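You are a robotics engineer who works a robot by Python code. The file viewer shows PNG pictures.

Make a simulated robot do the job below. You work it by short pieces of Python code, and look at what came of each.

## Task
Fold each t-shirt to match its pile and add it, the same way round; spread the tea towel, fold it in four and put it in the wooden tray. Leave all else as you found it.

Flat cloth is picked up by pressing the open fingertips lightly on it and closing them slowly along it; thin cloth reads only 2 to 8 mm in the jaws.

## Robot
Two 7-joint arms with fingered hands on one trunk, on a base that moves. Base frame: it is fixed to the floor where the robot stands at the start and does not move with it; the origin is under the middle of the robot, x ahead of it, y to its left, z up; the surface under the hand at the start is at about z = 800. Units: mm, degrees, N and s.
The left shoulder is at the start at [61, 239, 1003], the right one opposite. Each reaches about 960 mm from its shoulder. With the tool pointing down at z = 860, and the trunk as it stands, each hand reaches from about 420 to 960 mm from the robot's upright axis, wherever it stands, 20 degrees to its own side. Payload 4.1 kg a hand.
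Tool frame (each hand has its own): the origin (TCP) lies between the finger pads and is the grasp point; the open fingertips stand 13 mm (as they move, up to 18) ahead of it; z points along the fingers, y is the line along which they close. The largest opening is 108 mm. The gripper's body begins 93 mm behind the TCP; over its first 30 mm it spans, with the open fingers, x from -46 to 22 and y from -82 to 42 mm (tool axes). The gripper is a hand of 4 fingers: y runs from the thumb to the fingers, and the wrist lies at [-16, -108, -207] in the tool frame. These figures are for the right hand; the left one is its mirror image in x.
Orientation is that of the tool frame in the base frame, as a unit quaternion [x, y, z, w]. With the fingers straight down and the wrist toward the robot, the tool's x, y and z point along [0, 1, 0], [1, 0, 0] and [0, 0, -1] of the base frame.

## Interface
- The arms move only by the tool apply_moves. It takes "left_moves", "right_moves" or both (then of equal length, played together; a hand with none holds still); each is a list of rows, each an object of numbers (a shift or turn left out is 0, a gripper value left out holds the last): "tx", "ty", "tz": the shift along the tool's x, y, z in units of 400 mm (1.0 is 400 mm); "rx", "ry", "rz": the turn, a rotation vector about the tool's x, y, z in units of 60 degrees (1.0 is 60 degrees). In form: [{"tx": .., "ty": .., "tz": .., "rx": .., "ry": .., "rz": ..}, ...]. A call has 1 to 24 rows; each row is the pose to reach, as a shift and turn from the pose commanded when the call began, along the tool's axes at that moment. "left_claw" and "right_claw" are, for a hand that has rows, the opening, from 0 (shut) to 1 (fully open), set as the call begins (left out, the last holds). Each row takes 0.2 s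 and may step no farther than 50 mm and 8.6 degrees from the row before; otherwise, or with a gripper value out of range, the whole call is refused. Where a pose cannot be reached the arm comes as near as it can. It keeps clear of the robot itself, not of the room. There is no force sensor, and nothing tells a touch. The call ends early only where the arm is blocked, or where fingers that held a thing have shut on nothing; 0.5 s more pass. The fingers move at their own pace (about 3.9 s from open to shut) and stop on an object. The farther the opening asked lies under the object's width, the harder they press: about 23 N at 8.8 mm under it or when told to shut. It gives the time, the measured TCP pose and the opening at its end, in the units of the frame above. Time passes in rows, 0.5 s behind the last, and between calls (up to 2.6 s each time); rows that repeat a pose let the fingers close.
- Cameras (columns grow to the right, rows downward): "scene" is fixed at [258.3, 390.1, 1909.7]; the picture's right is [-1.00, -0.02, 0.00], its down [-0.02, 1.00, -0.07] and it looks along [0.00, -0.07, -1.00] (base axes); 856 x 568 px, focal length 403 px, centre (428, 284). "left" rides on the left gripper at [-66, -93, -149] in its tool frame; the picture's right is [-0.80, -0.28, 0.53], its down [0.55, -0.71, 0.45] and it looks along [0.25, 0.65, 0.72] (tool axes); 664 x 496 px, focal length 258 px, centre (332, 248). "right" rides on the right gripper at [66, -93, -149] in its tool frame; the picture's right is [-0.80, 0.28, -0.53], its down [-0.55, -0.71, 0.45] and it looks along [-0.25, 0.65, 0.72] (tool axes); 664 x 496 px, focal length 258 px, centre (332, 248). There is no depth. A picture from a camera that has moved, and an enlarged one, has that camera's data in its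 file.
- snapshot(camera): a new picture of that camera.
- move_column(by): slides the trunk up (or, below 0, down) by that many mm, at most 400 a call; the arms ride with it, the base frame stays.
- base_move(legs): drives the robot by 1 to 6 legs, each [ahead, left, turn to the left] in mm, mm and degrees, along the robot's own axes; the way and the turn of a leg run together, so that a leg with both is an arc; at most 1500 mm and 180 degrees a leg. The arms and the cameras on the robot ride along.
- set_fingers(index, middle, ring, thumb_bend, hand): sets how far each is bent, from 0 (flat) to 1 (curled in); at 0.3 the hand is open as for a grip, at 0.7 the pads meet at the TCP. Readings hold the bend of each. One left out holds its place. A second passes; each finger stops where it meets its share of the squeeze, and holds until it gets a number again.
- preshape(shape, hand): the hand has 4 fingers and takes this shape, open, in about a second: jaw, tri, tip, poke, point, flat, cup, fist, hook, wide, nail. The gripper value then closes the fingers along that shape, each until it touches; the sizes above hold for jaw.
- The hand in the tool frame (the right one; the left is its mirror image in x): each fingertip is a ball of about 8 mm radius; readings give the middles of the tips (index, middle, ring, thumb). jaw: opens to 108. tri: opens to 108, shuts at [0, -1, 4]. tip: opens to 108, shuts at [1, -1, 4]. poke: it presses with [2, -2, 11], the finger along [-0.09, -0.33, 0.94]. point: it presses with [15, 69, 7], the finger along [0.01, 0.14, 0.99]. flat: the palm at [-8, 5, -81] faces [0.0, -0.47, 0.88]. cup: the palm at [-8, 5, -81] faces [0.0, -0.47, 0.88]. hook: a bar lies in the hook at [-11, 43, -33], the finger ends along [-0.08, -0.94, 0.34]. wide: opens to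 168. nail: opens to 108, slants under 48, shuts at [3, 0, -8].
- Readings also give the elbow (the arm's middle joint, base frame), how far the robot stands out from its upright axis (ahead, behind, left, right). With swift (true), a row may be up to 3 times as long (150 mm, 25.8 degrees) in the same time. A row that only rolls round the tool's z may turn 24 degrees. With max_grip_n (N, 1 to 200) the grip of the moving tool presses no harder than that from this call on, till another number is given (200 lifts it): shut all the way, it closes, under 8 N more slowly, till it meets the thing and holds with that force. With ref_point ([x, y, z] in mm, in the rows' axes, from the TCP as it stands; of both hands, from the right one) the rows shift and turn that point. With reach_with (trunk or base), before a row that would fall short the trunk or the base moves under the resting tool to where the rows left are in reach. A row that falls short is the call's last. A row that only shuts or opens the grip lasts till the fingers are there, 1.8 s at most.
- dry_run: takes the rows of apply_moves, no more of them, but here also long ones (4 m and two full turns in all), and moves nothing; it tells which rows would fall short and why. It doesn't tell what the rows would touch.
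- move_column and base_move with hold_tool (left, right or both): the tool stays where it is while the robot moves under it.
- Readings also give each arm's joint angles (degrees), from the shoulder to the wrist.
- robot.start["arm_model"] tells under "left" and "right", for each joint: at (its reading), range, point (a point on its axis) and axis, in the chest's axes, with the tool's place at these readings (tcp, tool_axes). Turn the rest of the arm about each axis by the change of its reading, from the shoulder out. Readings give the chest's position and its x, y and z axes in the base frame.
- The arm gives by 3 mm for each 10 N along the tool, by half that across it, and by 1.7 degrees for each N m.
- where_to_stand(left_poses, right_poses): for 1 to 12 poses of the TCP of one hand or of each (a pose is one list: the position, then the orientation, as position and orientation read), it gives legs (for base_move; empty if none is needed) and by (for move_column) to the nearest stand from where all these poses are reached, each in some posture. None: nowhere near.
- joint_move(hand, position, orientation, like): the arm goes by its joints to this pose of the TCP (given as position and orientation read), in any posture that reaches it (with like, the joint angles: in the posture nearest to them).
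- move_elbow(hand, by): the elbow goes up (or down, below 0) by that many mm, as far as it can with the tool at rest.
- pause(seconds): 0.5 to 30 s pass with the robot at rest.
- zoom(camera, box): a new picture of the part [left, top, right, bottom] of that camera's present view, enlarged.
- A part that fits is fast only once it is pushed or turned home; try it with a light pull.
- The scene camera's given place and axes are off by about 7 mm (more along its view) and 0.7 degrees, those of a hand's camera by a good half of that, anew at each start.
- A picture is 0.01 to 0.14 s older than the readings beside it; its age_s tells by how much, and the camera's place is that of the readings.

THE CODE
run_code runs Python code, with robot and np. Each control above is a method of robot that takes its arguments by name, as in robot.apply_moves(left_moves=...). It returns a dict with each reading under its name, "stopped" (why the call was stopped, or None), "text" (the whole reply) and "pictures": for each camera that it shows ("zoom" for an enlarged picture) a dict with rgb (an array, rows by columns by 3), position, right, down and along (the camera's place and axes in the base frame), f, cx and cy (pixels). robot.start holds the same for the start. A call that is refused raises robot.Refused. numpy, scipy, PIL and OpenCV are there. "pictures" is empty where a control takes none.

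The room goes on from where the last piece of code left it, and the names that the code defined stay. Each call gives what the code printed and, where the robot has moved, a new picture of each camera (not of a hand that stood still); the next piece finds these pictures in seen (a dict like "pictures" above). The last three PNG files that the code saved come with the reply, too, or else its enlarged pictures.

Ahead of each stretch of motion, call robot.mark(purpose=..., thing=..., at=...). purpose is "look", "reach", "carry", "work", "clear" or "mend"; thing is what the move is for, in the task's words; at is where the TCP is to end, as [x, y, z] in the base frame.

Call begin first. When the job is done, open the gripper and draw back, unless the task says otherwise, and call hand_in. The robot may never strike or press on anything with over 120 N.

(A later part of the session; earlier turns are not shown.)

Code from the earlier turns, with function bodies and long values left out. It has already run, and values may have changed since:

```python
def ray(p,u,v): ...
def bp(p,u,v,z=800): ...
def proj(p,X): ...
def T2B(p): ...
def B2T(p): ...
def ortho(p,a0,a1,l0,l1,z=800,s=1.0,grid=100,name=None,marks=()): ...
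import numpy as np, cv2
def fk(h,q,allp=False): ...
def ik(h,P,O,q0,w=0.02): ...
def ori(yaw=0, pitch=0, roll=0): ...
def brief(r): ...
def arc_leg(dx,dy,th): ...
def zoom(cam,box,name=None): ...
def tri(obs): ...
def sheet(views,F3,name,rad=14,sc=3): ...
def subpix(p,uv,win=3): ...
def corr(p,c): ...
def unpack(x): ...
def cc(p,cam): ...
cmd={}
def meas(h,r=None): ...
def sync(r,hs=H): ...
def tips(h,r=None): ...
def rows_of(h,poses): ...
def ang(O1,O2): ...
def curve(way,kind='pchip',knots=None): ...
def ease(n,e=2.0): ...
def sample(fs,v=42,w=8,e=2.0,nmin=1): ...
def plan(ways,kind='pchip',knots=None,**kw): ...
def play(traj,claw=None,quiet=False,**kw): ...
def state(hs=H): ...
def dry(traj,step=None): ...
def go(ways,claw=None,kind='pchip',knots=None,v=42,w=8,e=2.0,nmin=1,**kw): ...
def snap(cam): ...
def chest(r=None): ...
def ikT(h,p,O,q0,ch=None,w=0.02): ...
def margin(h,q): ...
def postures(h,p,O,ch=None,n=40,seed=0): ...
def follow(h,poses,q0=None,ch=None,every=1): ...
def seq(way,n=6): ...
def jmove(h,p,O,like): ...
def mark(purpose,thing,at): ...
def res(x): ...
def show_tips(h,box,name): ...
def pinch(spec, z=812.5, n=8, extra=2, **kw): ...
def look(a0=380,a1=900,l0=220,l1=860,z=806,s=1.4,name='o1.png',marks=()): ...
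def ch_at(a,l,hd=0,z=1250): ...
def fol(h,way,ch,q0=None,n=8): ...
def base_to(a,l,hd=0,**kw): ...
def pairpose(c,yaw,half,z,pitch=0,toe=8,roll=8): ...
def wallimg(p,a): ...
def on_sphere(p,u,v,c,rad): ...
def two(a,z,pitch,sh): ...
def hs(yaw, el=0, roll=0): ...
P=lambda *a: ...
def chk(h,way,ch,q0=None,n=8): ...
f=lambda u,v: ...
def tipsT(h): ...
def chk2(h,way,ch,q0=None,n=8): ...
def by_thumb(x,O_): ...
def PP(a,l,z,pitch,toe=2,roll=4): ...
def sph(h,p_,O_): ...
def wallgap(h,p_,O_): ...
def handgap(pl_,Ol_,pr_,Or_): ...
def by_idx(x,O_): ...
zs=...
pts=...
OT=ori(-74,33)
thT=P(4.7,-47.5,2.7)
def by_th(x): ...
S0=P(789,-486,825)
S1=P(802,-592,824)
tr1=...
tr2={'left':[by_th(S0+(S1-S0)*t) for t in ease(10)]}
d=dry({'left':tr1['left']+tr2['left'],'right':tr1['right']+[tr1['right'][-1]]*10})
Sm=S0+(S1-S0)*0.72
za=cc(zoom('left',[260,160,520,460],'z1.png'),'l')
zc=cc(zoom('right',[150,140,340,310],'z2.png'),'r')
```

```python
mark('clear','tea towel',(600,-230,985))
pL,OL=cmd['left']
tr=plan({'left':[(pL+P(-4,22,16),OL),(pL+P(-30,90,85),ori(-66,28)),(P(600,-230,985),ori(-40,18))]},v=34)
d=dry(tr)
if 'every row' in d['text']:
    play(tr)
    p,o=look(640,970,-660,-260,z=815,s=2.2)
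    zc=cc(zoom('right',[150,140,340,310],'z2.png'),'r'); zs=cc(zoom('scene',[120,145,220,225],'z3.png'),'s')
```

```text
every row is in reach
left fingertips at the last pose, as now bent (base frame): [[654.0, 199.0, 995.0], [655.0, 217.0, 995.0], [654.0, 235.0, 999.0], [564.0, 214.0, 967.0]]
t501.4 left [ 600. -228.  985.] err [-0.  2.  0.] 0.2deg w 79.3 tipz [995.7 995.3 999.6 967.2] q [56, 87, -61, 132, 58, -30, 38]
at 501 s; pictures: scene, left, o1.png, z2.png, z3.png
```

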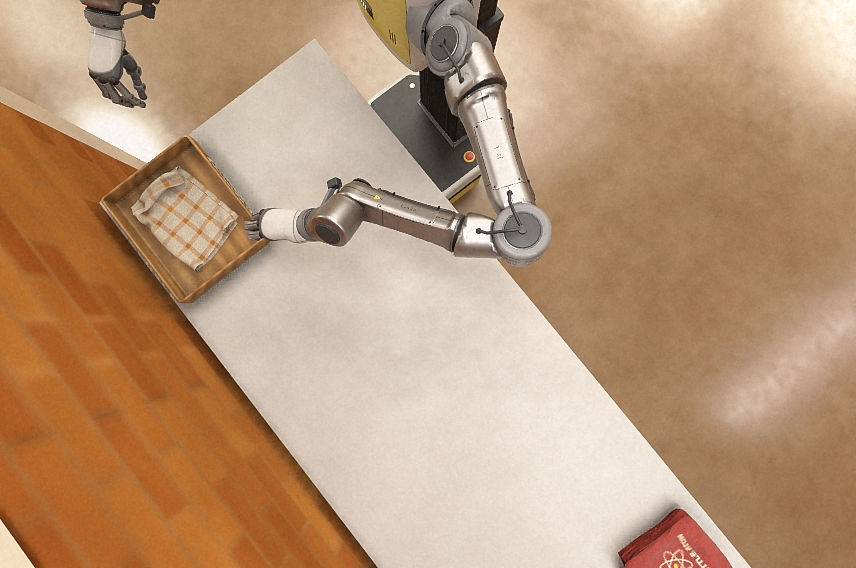

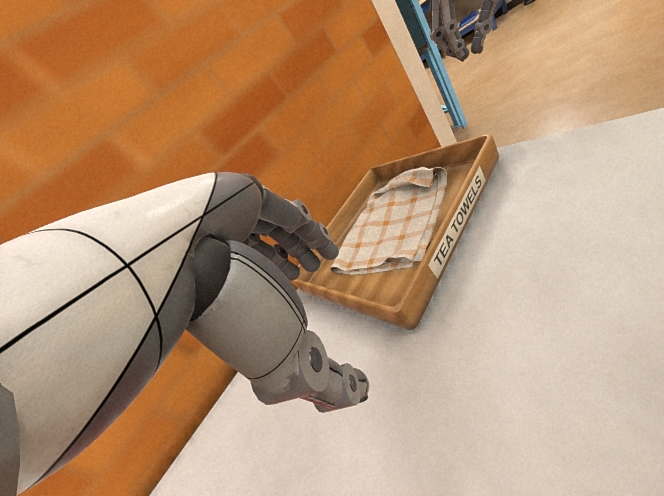

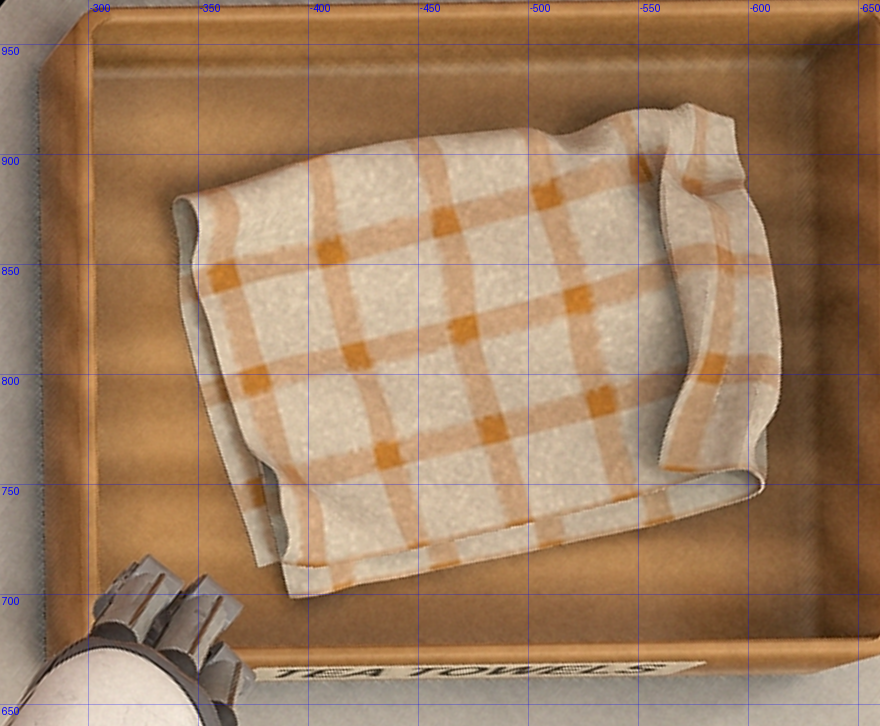

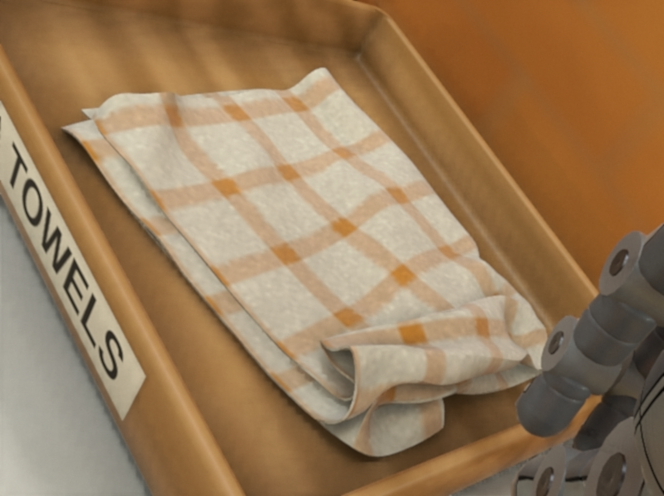

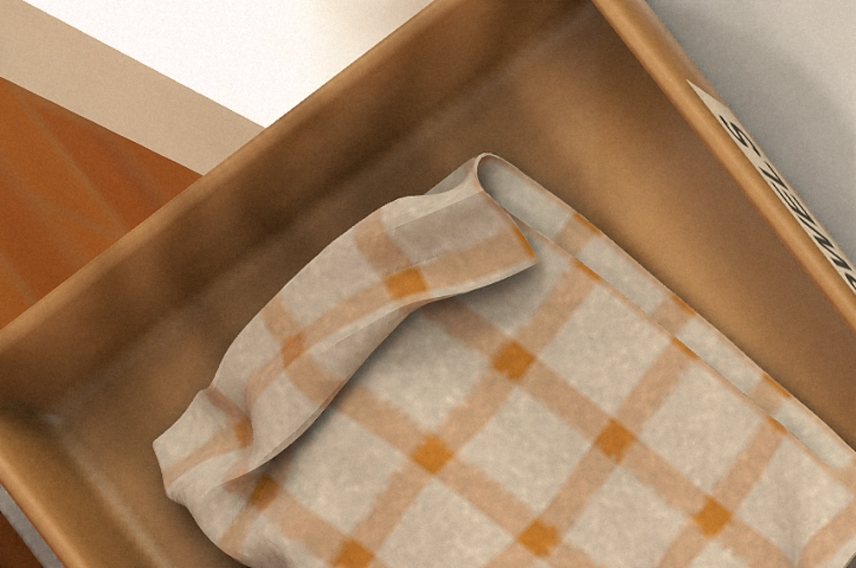

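```python
pts={'crest end':[(zc,322,342),(zs,537,263)],'cross1':[(zc,410,333),(zs,405,283)],'cross2':[(zc,483,326),(zs,293,348)],'corner':[(zc,338,422),(zs,485,154)],'lip':[(zc,380,398),(zs,400,197)],'top4':[(zc,348,320),(zs,513,360)],'top4b':[(zc,402,274),(zs,432,455)]}
for k,v in pts.items(): print(k,*tri(v))
print('ear',B2T(bp(zc,443,425,817)).round(),B2T(bp(zc,378,456,811)).round())
```

```text
crest end [ 754.8 -552.9  824.8] [0.1 0.1]
cross1 [ 793.1 -566.6  840.8] [0.9 0.9]
cross2 [ 841.1 -572.   842.5] [0. 0.]
corner [ 742.1 -596.9  826.3] [3. 3.]
lip [ 770.6 -594.8  832.9] [8.4 8.4]
top4 [ 787.5 -535.1  812.5] [0.4 0.4]
top4b [ 829.9 -517.1  824. ] [0.5 0.5]
ear [ 801. -610.  817.] [ 760. -613.  811.]
at 501 s; pictures: none, as the robot has not moved
```

```python
mark('work','tea towel',(783,-552,823))
OP=ori(-3,0.3,0); Q0=P(806,-573,823)
print(wallgap('right',Q0+OP@P(0,31,0),OP))
tr=plan({'right':[(P(790,-600,915),ori(5,4)),(Q0+P(0,-7,34),OP),(Q0,OP)]},v=22,nmin=12)
d=dry(tr)
if 'every row' in d['text']:
    play(tr,claw={'right':62}); print(tips('right').round(1))
    za=cc(zoom('left',[340,120,520,260],'z1.png'),'l')
```

```text
(np.float64(15.0), 9)
every row is in reach
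right fingertips at the last pose, as now bent (base frame): [[989.0, 89.0, 818.0], [1000.0, 74.0, 819.0], [1011.0, 60.0, 823.0], [977.0, 70.0, 820.0]]
t504.7 right [ 805.8 -570.4  823.5] err [-0.2  2.6  0.5] 0.1deg w 61.1 tipz [819.1 820.3 823.2 819.5] q [57, 24, -48, 76, 27, -76, 55]
[[ 843.7 -562.8  819.1]
 [ 845.2 -582.   820.3]
 [ 843.5 -600.8  823.2]
 [ 767.4 -572.6  819.5]]
at 505 s; pictures: scene, right, z1.png
```

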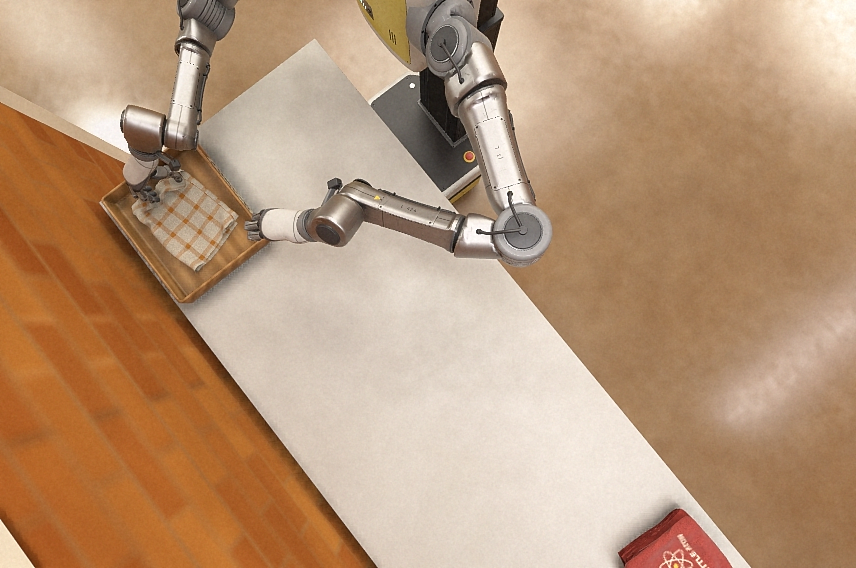

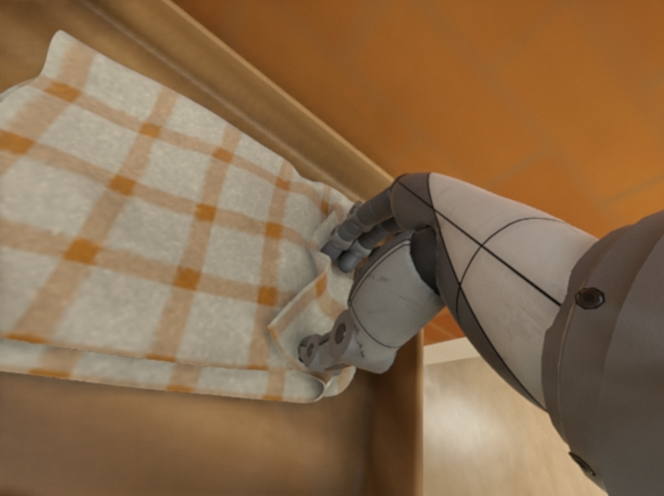

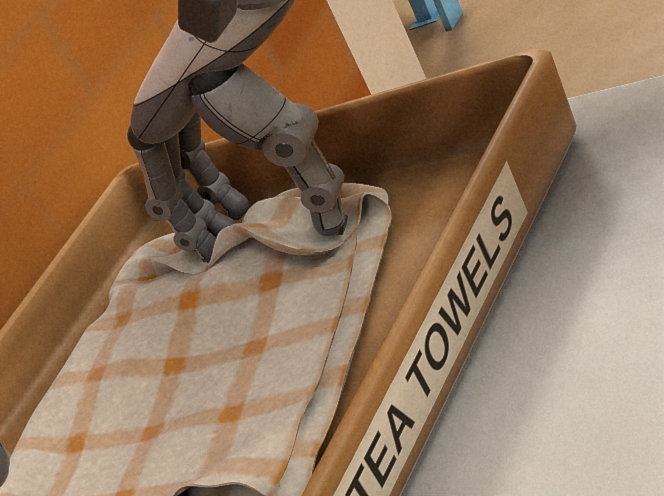

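```python
ts=ease(7); Q1=Q0+P(-22,19,-1.8)
tr={'right':[(Q0+P(0,0,-1.8),OP)]+[(Q0+P(0,0,-1.8)+P(-22,19,0)*t,ori(-3+10*t,0.3,0)) for t in ts]}
d=dry(tr)
if 'every row' in d['text']:
    play(tr); print(tips('right').round(1))
    O2=ori(7,0.3,0); Q2=Q1+P(40,0,0.3)
    tr=plan({'right':[(Q1+P(8,0,24),O2),(Q2+P(-6,0,26),O2),(Q2,O2)]},v=12)
    play(tr); print(tips('right').round(1))
    za=cc(zoom('left',[330,130,510,270],'z1.png'),'l')
```

```text
every row is in reach
right fingertips at the last pose, as now bent (base frame): [[977.0, 111.0, 817.0], [991.0, 98.0, 818.0], [1004.0, 86.0, 822.0], [933.0, 45.0, 818.0]]
t507.0 right [ 783.8 -551.4  822.2] err [-0.2  2.6  1. ] 0.2deg w 61.1 tipz [818.8 819.2 822.  820. ] q [55, 26, -48, 82, 30, -74, 48]
[[ 820.6 -538.5  818.8]
 [ 824.6 -555.9  819.2]
 [ 826.2 -574.8  822. ]
 [ 745.2 -560.1  820. ]]
t509.5 right [ 824.  -551.5  822.8] err [-0.   2.5  1.3] 0.2deg w 59.8 tipz [819.4 819.2 822.6 819.5] q [60, 22, -48, 70, 32, -69, 44]
[[ 860.8 -538.7  819.4]
 [ 862.7 -557.   819.2]
 [ 866.4 -574.9  822.6]
 [ 785.6 -560.7  819.5]]
at 510 s; pictures: scene, right, z1.png
```

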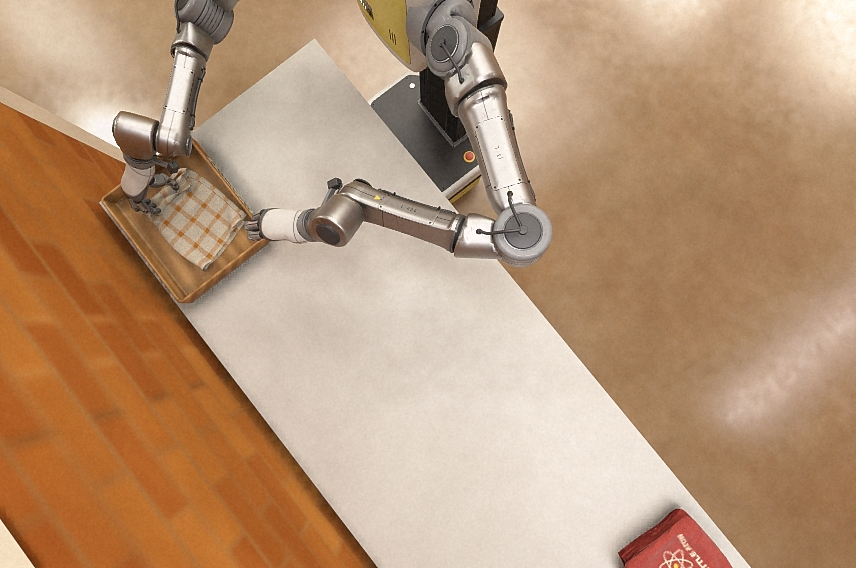

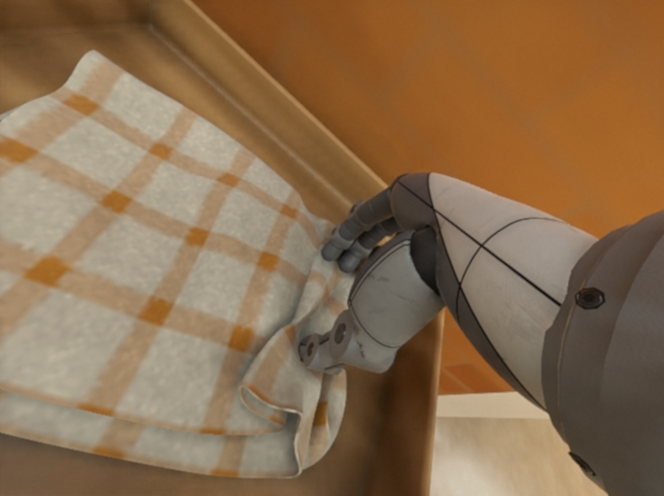

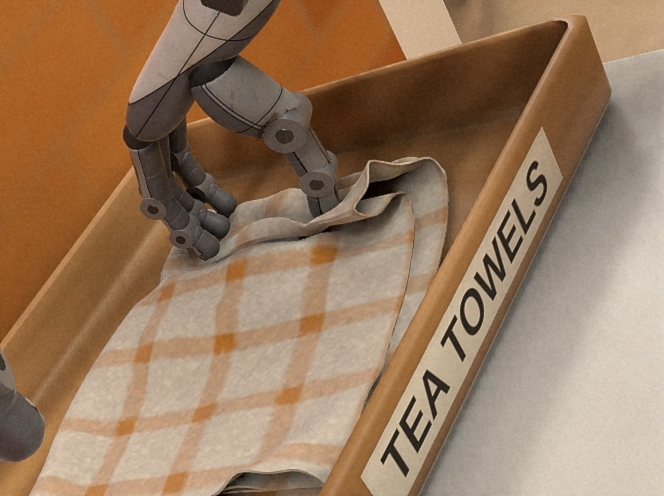

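```python
mark('clear','tea towel',(680,-660,965))
pR,OR=cmd['right']
tr=plan({'right':[(pR+P(-3,-2,45),OR),(P(770,-600,925),ori(18,6)),(P(690,-665,960),ori(32,14))]},v=28)
d=dry(tr)
if 'every row' in d['text']:
    play(tr)
    p,o=look(640,970,-660,-260,z=815,s=2.2)
    zc=cc(zoom('right',[110,130,330,320],'z2.png'),'r'); za=cc(zoom('left',[320,140,500,290],'z1.png'),'l')
```

```text
every row is in reach
right fingertips at the last pose, as now bent (base frame): [[960.0, -30.0, 965.0], [977.0, -36.0, 965.0], [994.0, -42.0, 970.0], [948.0, -105.0, 948.0]]
t513.1 right [ 689.9 -664.9  959.5] err [-0.1  0.1 -0.5] 0.1deg w 61.9 tipz [964.  964.9 968.5 947.1] q [43, 52, -31, 116, 52, -66, 26]
at 513 s; pictures: scene, right, o1.png, z2.png, z1.png
```

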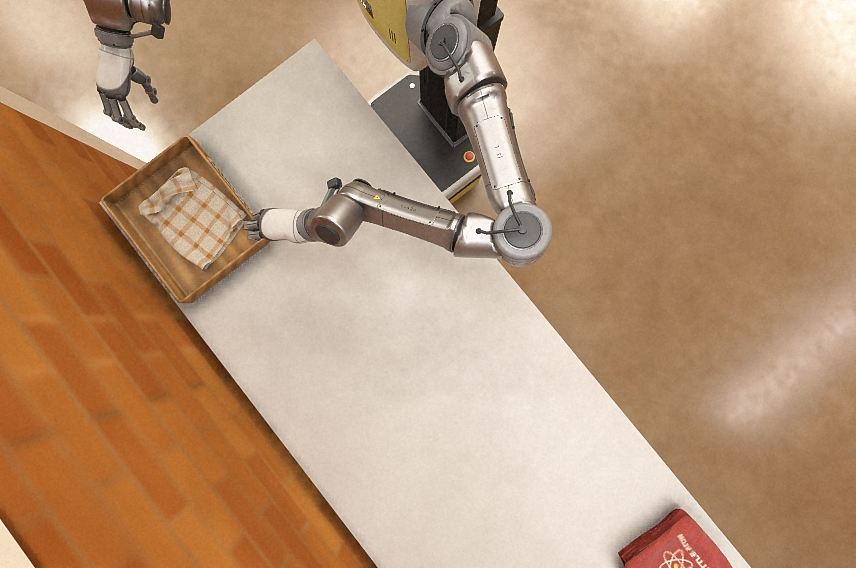

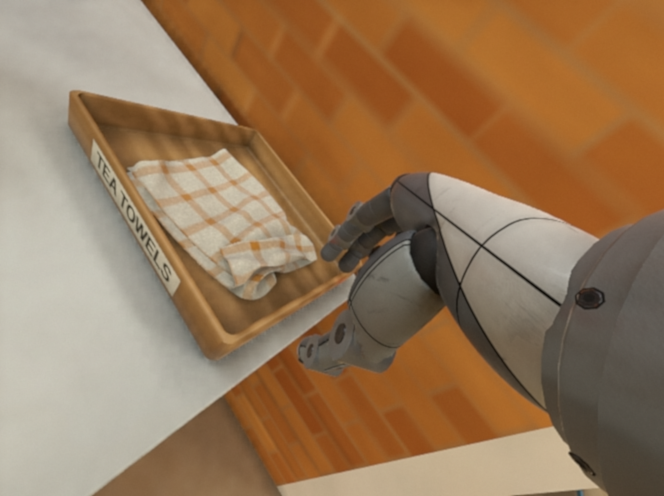

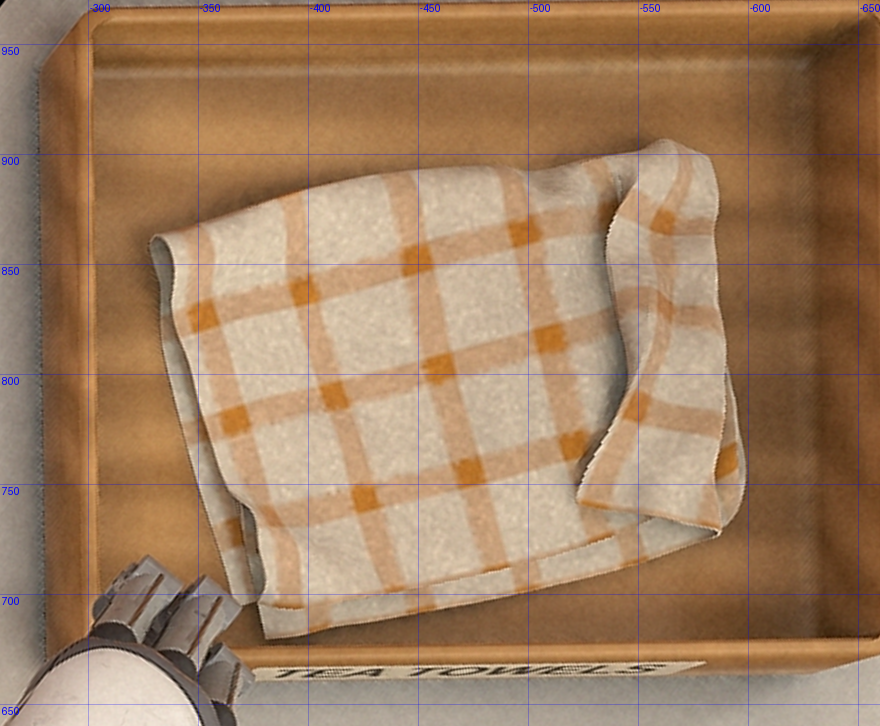

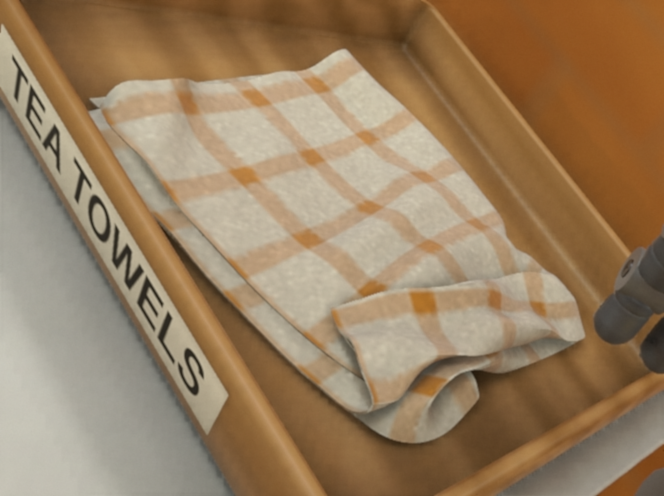

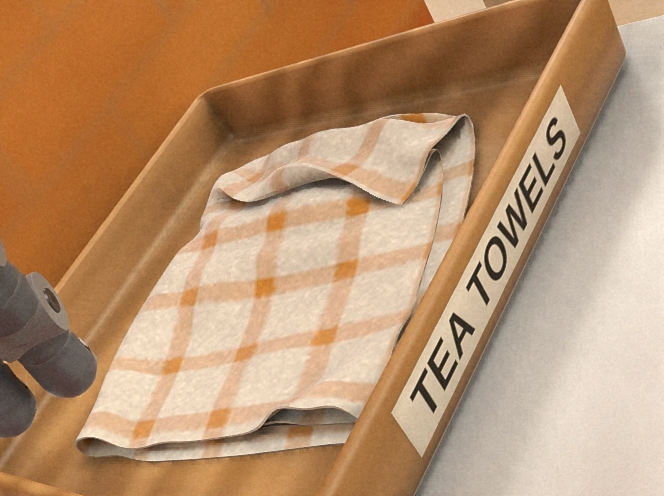

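```python
r=robot.snapshot(camera="scene")
from PIL import Image
p=r['pictures']['scene']
Image.fromarray(p['rgb']).resize((1712,1136),Image.LANCZOS).save('final_scene.png')
print(r['text'][:1500])
import inspect
look(150,1000,-750,1250,z=810,s=0.8)
```

```text
taken
at 513 s; pictures: final_scene.png, o1.png
```

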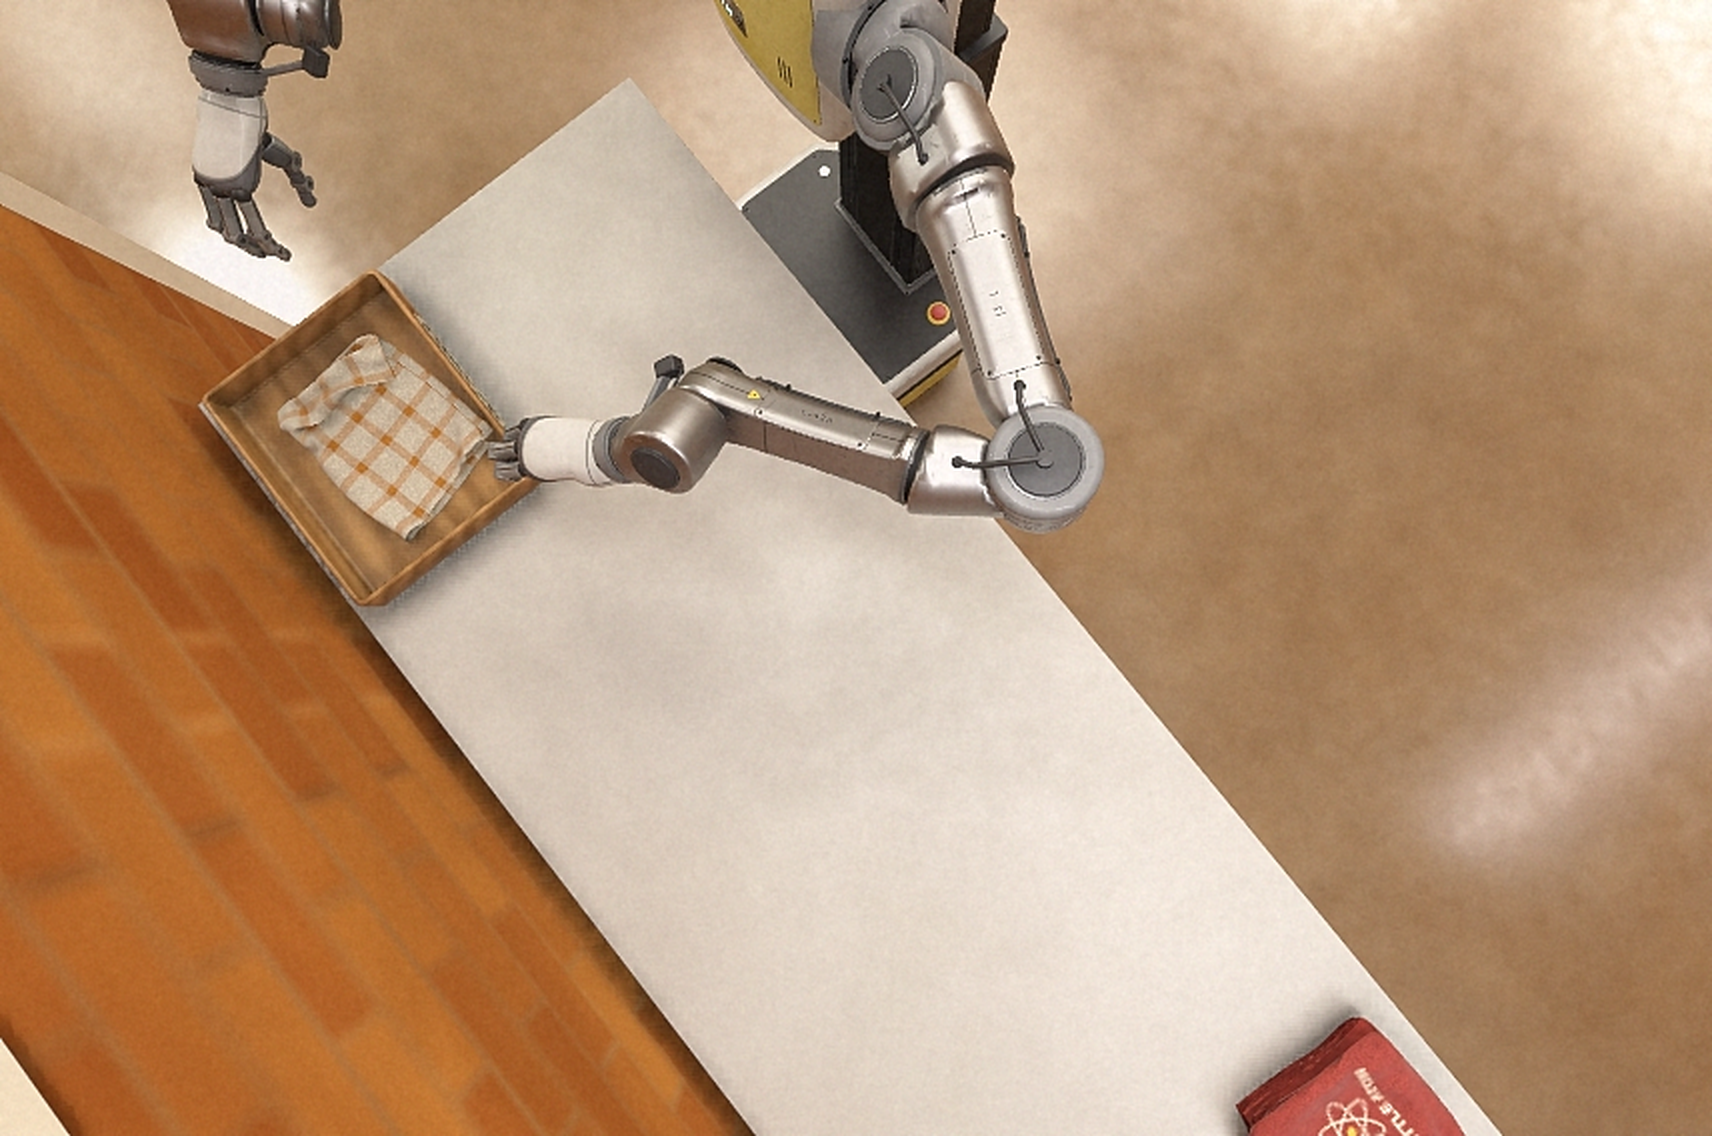

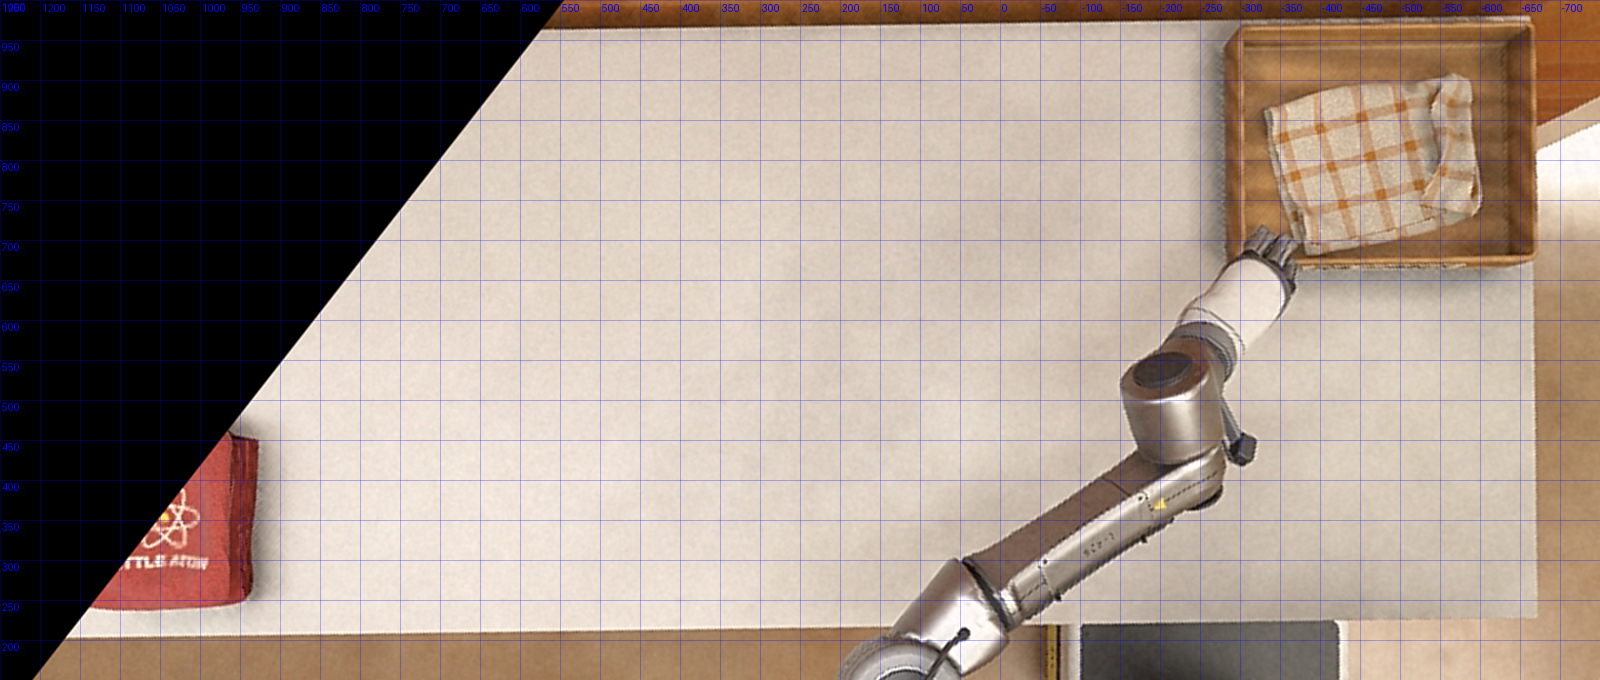

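```python
look(640,980,-680,-260,z=812,s=3.0)
for cam in ['left','right']:
    p=robot.snapshot(camera=cam)['pictures'][cam]
    Image.fromarray(p['rgb']).resize((1328,992),Image.LANCZOS).save(f'f_{cam}.png')
print(state())
```

```text
t513.1 left [ 599.7 -227.7  985.2] err [-0.3  2.3  0.2] 0.1deg w 79.3 tipz [995.8 995.4 999.8 967.5] q [56, 87, -62, 132, 57, -30, 38]
t513.1 right [ 689.9 -664.9  959.5] err [-0.1  0.1 -0.5] 0.1deg w 61.9 tipz [964.  964.9 968.5 947.1] q [43, 52, -31, 116, 52, -66, 26]
None
at 513 s; pictures: o1.png, f_left.png, f_right.png
```

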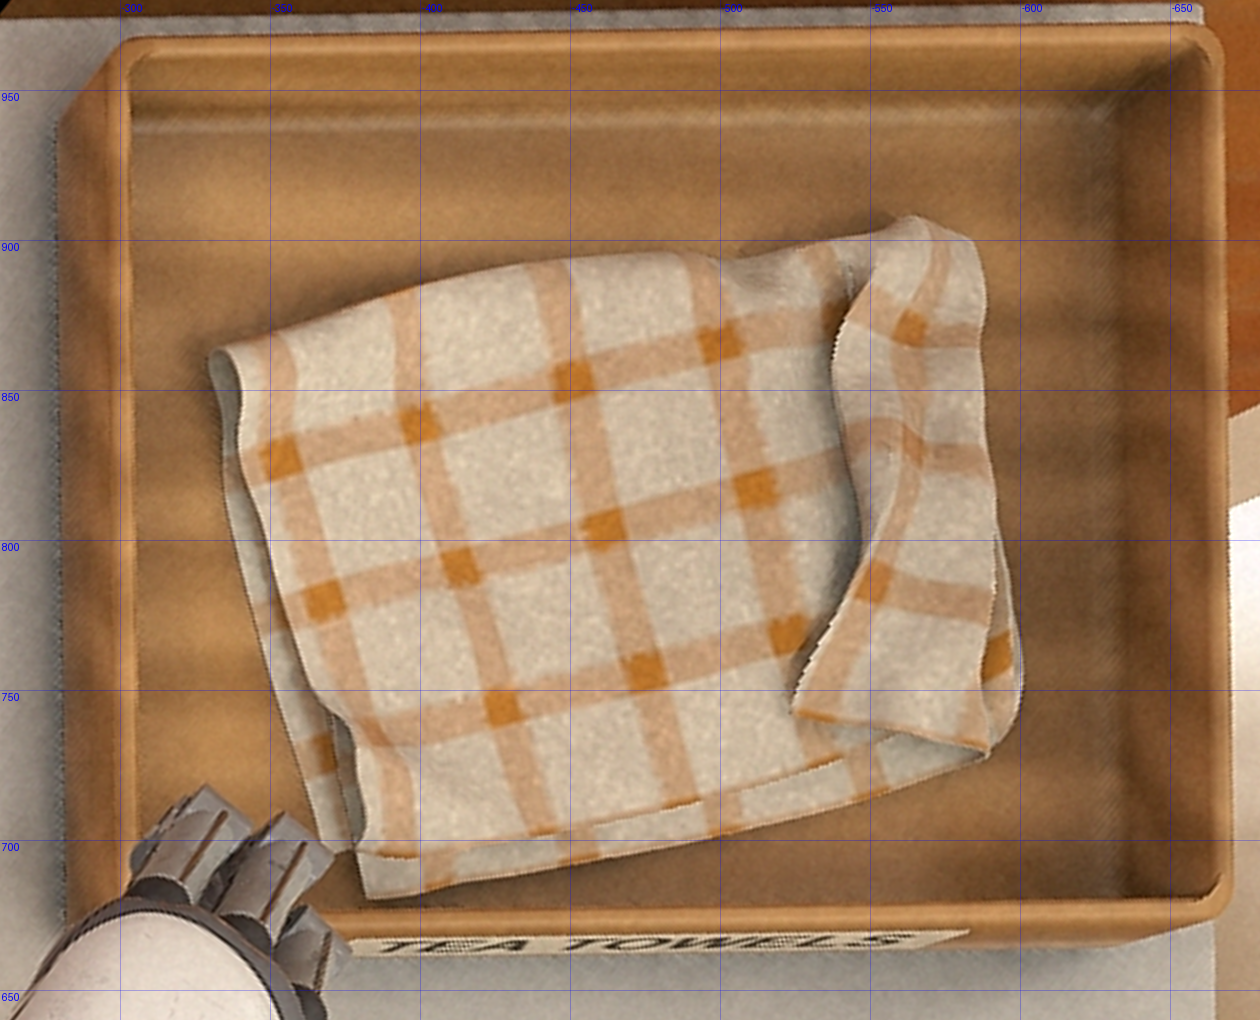

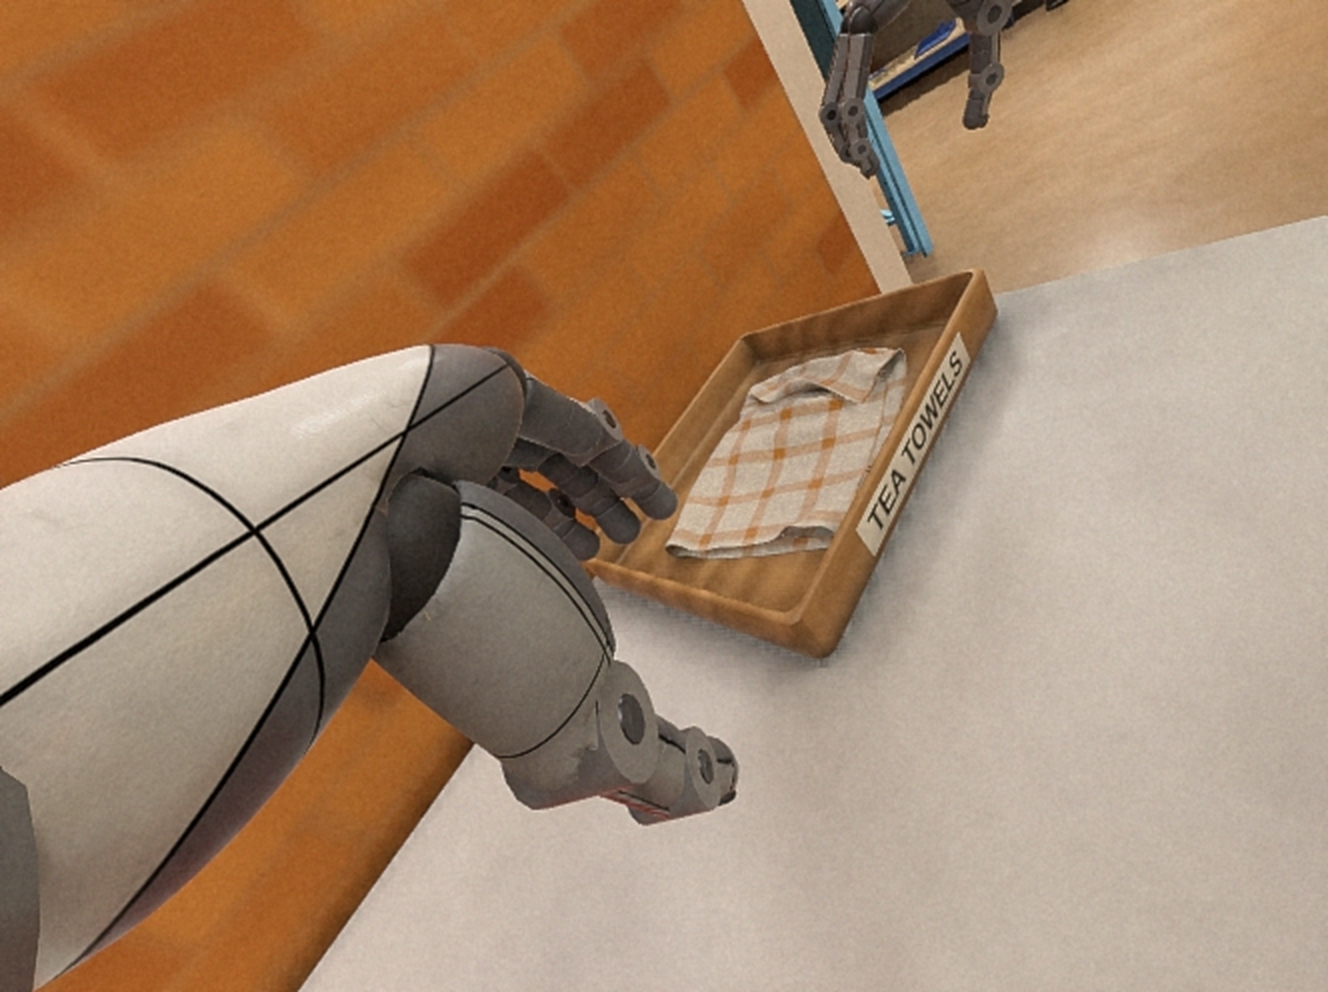

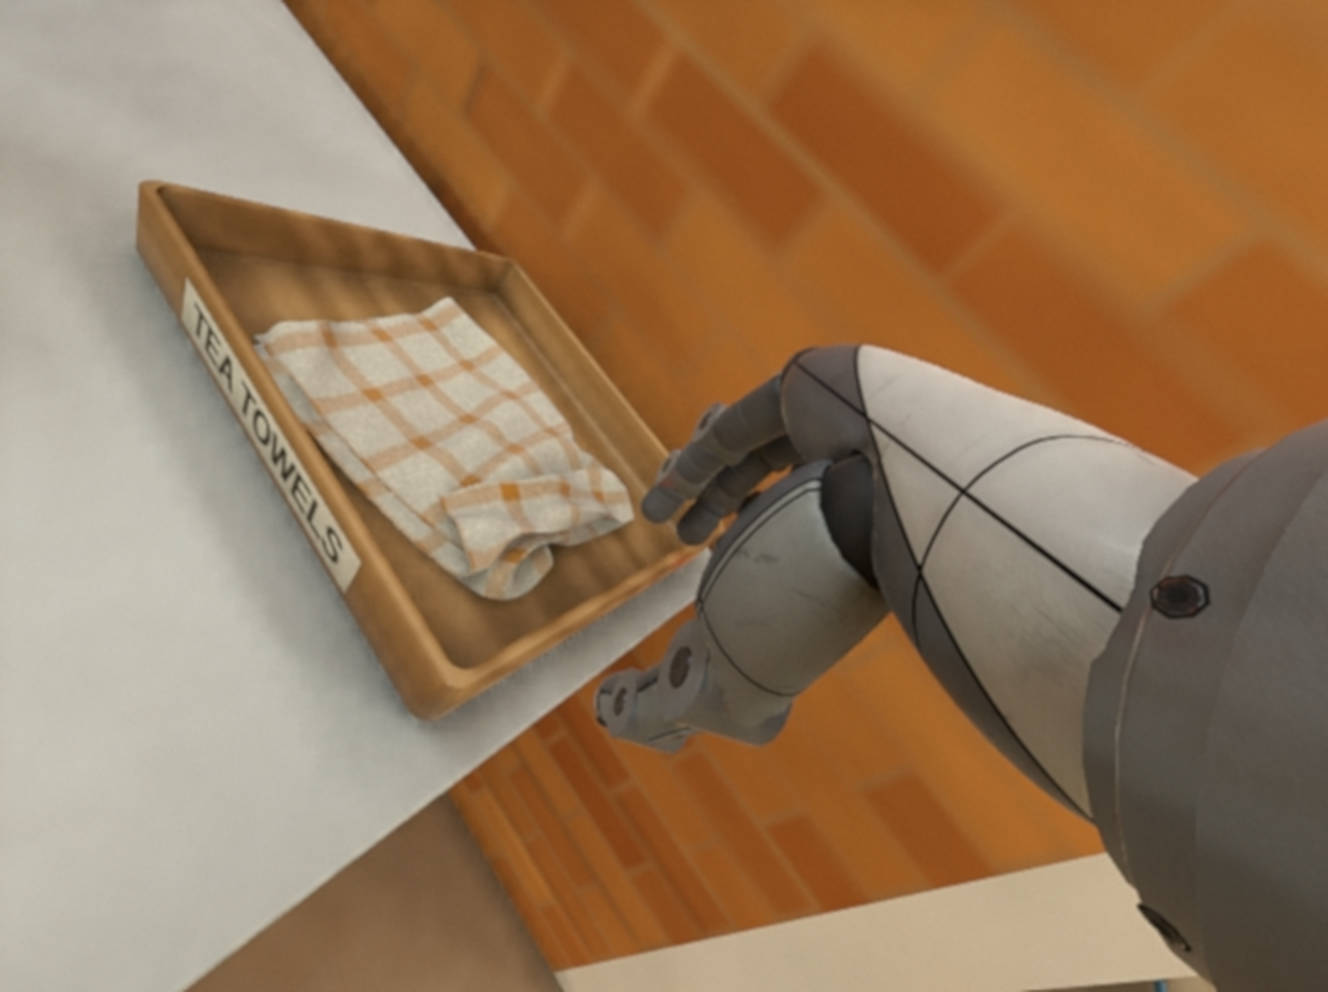

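```python
zr=zoom('right',[200,215,340,320],'z_r.png')
zl=zoom('left',[360,155,480,245],'z_l.png')
zs=zoom('scene',[130,158,220,230],'z_s.png')
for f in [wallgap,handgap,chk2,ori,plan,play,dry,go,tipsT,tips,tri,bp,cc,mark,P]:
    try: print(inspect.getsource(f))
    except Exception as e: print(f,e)
```

```text
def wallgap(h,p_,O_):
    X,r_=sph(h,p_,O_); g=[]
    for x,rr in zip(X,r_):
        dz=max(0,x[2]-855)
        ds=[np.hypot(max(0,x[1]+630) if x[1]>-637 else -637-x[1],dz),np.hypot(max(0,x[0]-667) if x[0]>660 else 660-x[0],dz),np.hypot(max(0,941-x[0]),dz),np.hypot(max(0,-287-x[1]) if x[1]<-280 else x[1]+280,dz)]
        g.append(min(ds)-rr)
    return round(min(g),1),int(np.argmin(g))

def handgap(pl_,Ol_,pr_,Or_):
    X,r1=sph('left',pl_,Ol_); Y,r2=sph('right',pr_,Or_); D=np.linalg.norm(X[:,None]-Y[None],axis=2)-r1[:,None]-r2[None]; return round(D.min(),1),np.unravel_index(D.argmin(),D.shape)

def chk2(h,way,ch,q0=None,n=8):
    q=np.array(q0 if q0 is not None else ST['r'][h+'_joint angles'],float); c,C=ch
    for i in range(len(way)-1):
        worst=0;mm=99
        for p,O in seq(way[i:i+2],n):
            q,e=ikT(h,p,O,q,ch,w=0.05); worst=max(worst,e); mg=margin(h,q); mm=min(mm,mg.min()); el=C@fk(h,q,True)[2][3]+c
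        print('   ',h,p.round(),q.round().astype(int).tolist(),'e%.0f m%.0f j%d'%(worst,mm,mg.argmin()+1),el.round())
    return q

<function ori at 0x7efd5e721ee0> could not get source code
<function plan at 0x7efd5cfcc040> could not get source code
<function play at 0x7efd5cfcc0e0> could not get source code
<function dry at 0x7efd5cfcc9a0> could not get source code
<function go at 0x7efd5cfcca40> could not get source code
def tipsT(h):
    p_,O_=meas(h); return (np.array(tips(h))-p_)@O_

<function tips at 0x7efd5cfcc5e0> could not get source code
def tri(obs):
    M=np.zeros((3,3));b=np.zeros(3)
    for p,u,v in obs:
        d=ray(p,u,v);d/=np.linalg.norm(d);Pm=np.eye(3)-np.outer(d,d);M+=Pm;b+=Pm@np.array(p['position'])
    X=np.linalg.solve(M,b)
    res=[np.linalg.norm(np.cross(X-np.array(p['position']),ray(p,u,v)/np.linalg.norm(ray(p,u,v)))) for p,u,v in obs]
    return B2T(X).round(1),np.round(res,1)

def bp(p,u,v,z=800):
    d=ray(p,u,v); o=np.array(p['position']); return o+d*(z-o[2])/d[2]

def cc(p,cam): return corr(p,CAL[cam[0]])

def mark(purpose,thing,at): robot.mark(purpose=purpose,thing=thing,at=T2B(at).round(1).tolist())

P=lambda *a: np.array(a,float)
at 513 s; pictures: z_r.png, z_l.png, z_s.png
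```

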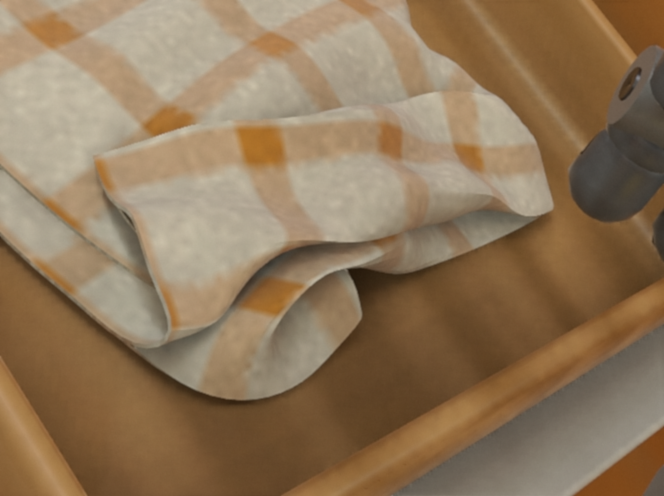

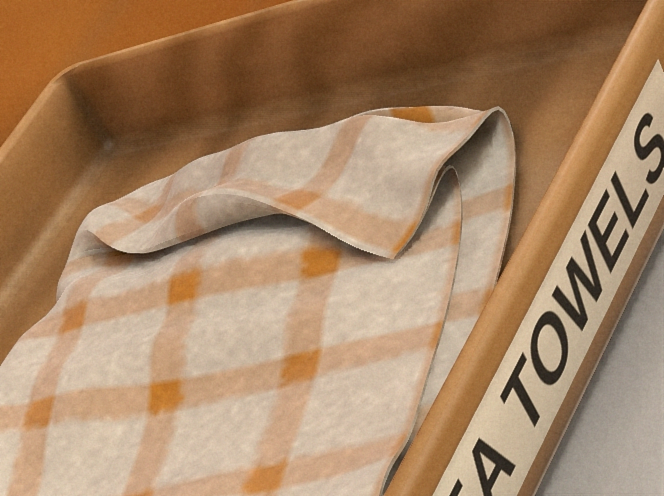

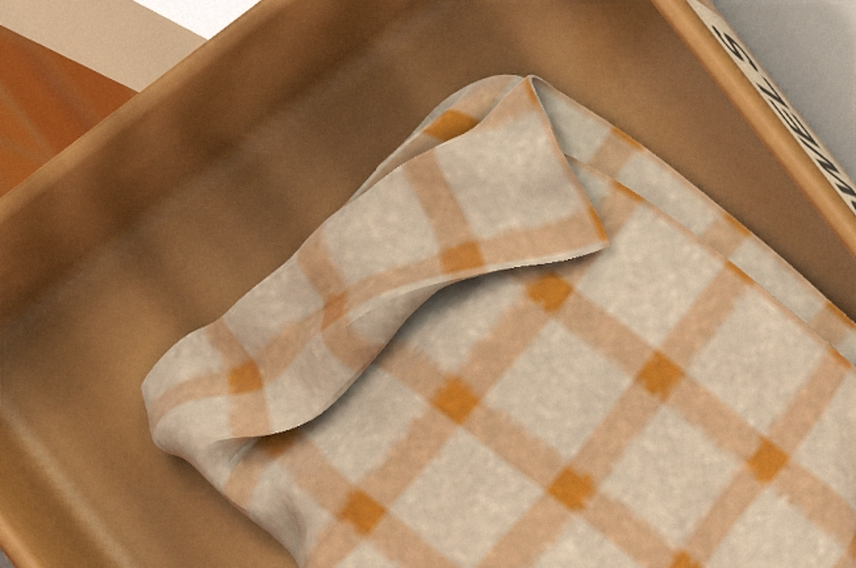

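```python
R_=cc(zr,'r');L_=cc(zl,'l');S_=cc(zs,'s')
pts={'tip':[(R_,97,157),(L_,395,258),(S_,608,246)],
'sq1':[(R_,262,145),(L_,320,205),(S_,461,257)],
'hinge':[(R_,170,335),(L_,500,108),(S_,532,76)],
'sq2':[(R_,390,137),(L_,205,190),(S_,333,315)],
'sq3':[(R_,468,157),(L_,145,215),(S_,245,378)],
'top1':[(R_,170,121),(L_,320,262),(S_,549,292)],
'top2':[(R_,272,42),(L_,182,287),(S_,455,400)],
'low':[(R_,270,295),(L_,412,114),(S_,450,124)],
'farc':[(R_,552,210),(S_,143,388)]}
for k,v in pts.items(): print(k,*tri(v))
# free edge: intersect scene rays with the left-camera edge curve
eS=np.array([(608,246),(570,260),(520,265),(480,273),(440,292),(405,320),(375,358),(345,392),(315,420),(280,433),(245,438)],float)
eL=np.array([(395,258),(360,252),(330,235),(300,219),(270,213),(240,222),(205,238),(170,249),(135,254),(110,248),(88,232)],float)
from scipy.interpolate import interp1d
eLd=interp1d(np.arange(len(eL)),eL,axis=0)(np.linspace(0,len(eL)-1,300))
for u,v in eS:
    best=None
    for z in np.arange(808,850,0.5):
        X=bp(S_,u,v,z); uv=proj(L_,X[None])[0]; d=np.linalg.norm(eLd-uv,axis=1).min()
        if best is None or d<best[0]: best=(d,B2T(X))
    print((u,v),best[1].round(1),round(best[0],1))
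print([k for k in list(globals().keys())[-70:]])
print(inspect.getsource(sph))
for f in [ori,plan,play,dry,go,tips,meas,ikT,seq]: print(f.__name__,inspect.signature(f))
```

```text
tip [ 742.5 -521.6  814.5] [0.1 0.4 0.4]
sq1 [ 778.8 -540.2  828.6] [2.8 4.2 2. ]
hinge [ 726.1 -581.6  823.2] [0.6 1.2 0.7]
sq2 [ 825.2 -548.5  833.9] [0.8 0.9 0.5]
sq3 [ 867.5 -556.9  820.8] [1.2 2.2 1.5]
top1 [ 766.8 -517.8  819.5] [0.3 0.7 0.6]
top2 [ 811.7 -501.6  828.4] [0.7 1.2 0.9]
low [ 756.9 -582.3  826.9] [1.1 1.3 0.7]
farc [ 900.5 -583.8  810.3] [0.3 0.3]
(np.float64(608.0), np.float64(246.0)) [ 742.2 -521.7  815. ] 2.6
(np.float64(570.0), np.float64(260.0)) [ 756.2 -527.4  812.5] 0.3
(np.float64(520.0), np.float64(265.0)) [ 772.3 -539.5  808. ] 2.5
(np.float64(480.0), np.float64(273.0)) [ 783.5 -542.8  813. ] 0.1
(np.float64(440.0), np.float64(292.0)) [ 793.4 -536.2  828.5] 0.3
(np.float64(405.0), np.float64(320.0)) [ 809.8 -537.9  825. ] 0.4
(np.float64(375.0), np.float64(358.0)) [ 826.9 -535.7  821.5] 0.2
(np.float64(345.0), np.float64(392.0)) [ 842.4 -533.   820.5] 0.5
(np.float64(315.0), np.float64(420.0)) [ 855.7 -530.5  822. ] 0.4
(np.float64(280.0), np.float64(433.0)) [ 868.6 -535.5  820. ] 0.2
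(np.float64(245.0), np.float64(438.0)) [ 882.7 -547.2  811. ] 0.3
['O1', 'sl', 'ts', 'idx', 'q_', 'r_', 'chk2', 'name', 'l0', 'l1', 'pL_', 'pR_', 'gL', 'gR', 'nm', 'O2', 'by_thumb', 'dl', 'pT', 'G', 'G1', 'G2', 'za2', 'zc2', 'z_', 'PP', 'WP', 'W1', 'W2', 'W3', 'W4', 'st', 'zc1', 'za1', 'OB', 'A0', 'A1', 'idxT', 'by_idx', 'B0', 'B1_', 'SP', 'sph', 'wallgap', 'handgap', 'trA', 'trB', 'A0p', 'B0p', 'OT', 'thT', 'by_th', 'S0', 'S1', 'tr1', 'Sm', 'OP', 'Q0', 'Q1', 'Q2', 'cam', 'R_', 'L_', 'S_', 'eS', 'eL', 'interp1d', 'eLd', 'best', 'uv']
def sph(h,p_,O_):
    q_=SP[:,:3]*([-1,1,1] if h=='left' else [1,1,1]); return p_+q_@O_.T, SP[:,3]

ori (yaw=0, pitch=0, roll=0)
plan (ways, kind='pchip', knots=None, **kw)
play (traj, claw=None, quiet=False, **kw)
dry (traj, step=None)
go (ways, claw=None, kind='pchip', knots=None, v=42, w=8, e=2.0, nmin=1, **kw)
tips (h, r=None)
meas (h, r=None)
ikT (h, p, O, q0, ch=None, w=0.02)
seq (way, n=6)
at 513 s; pictures: none, as the robot has not moved
```

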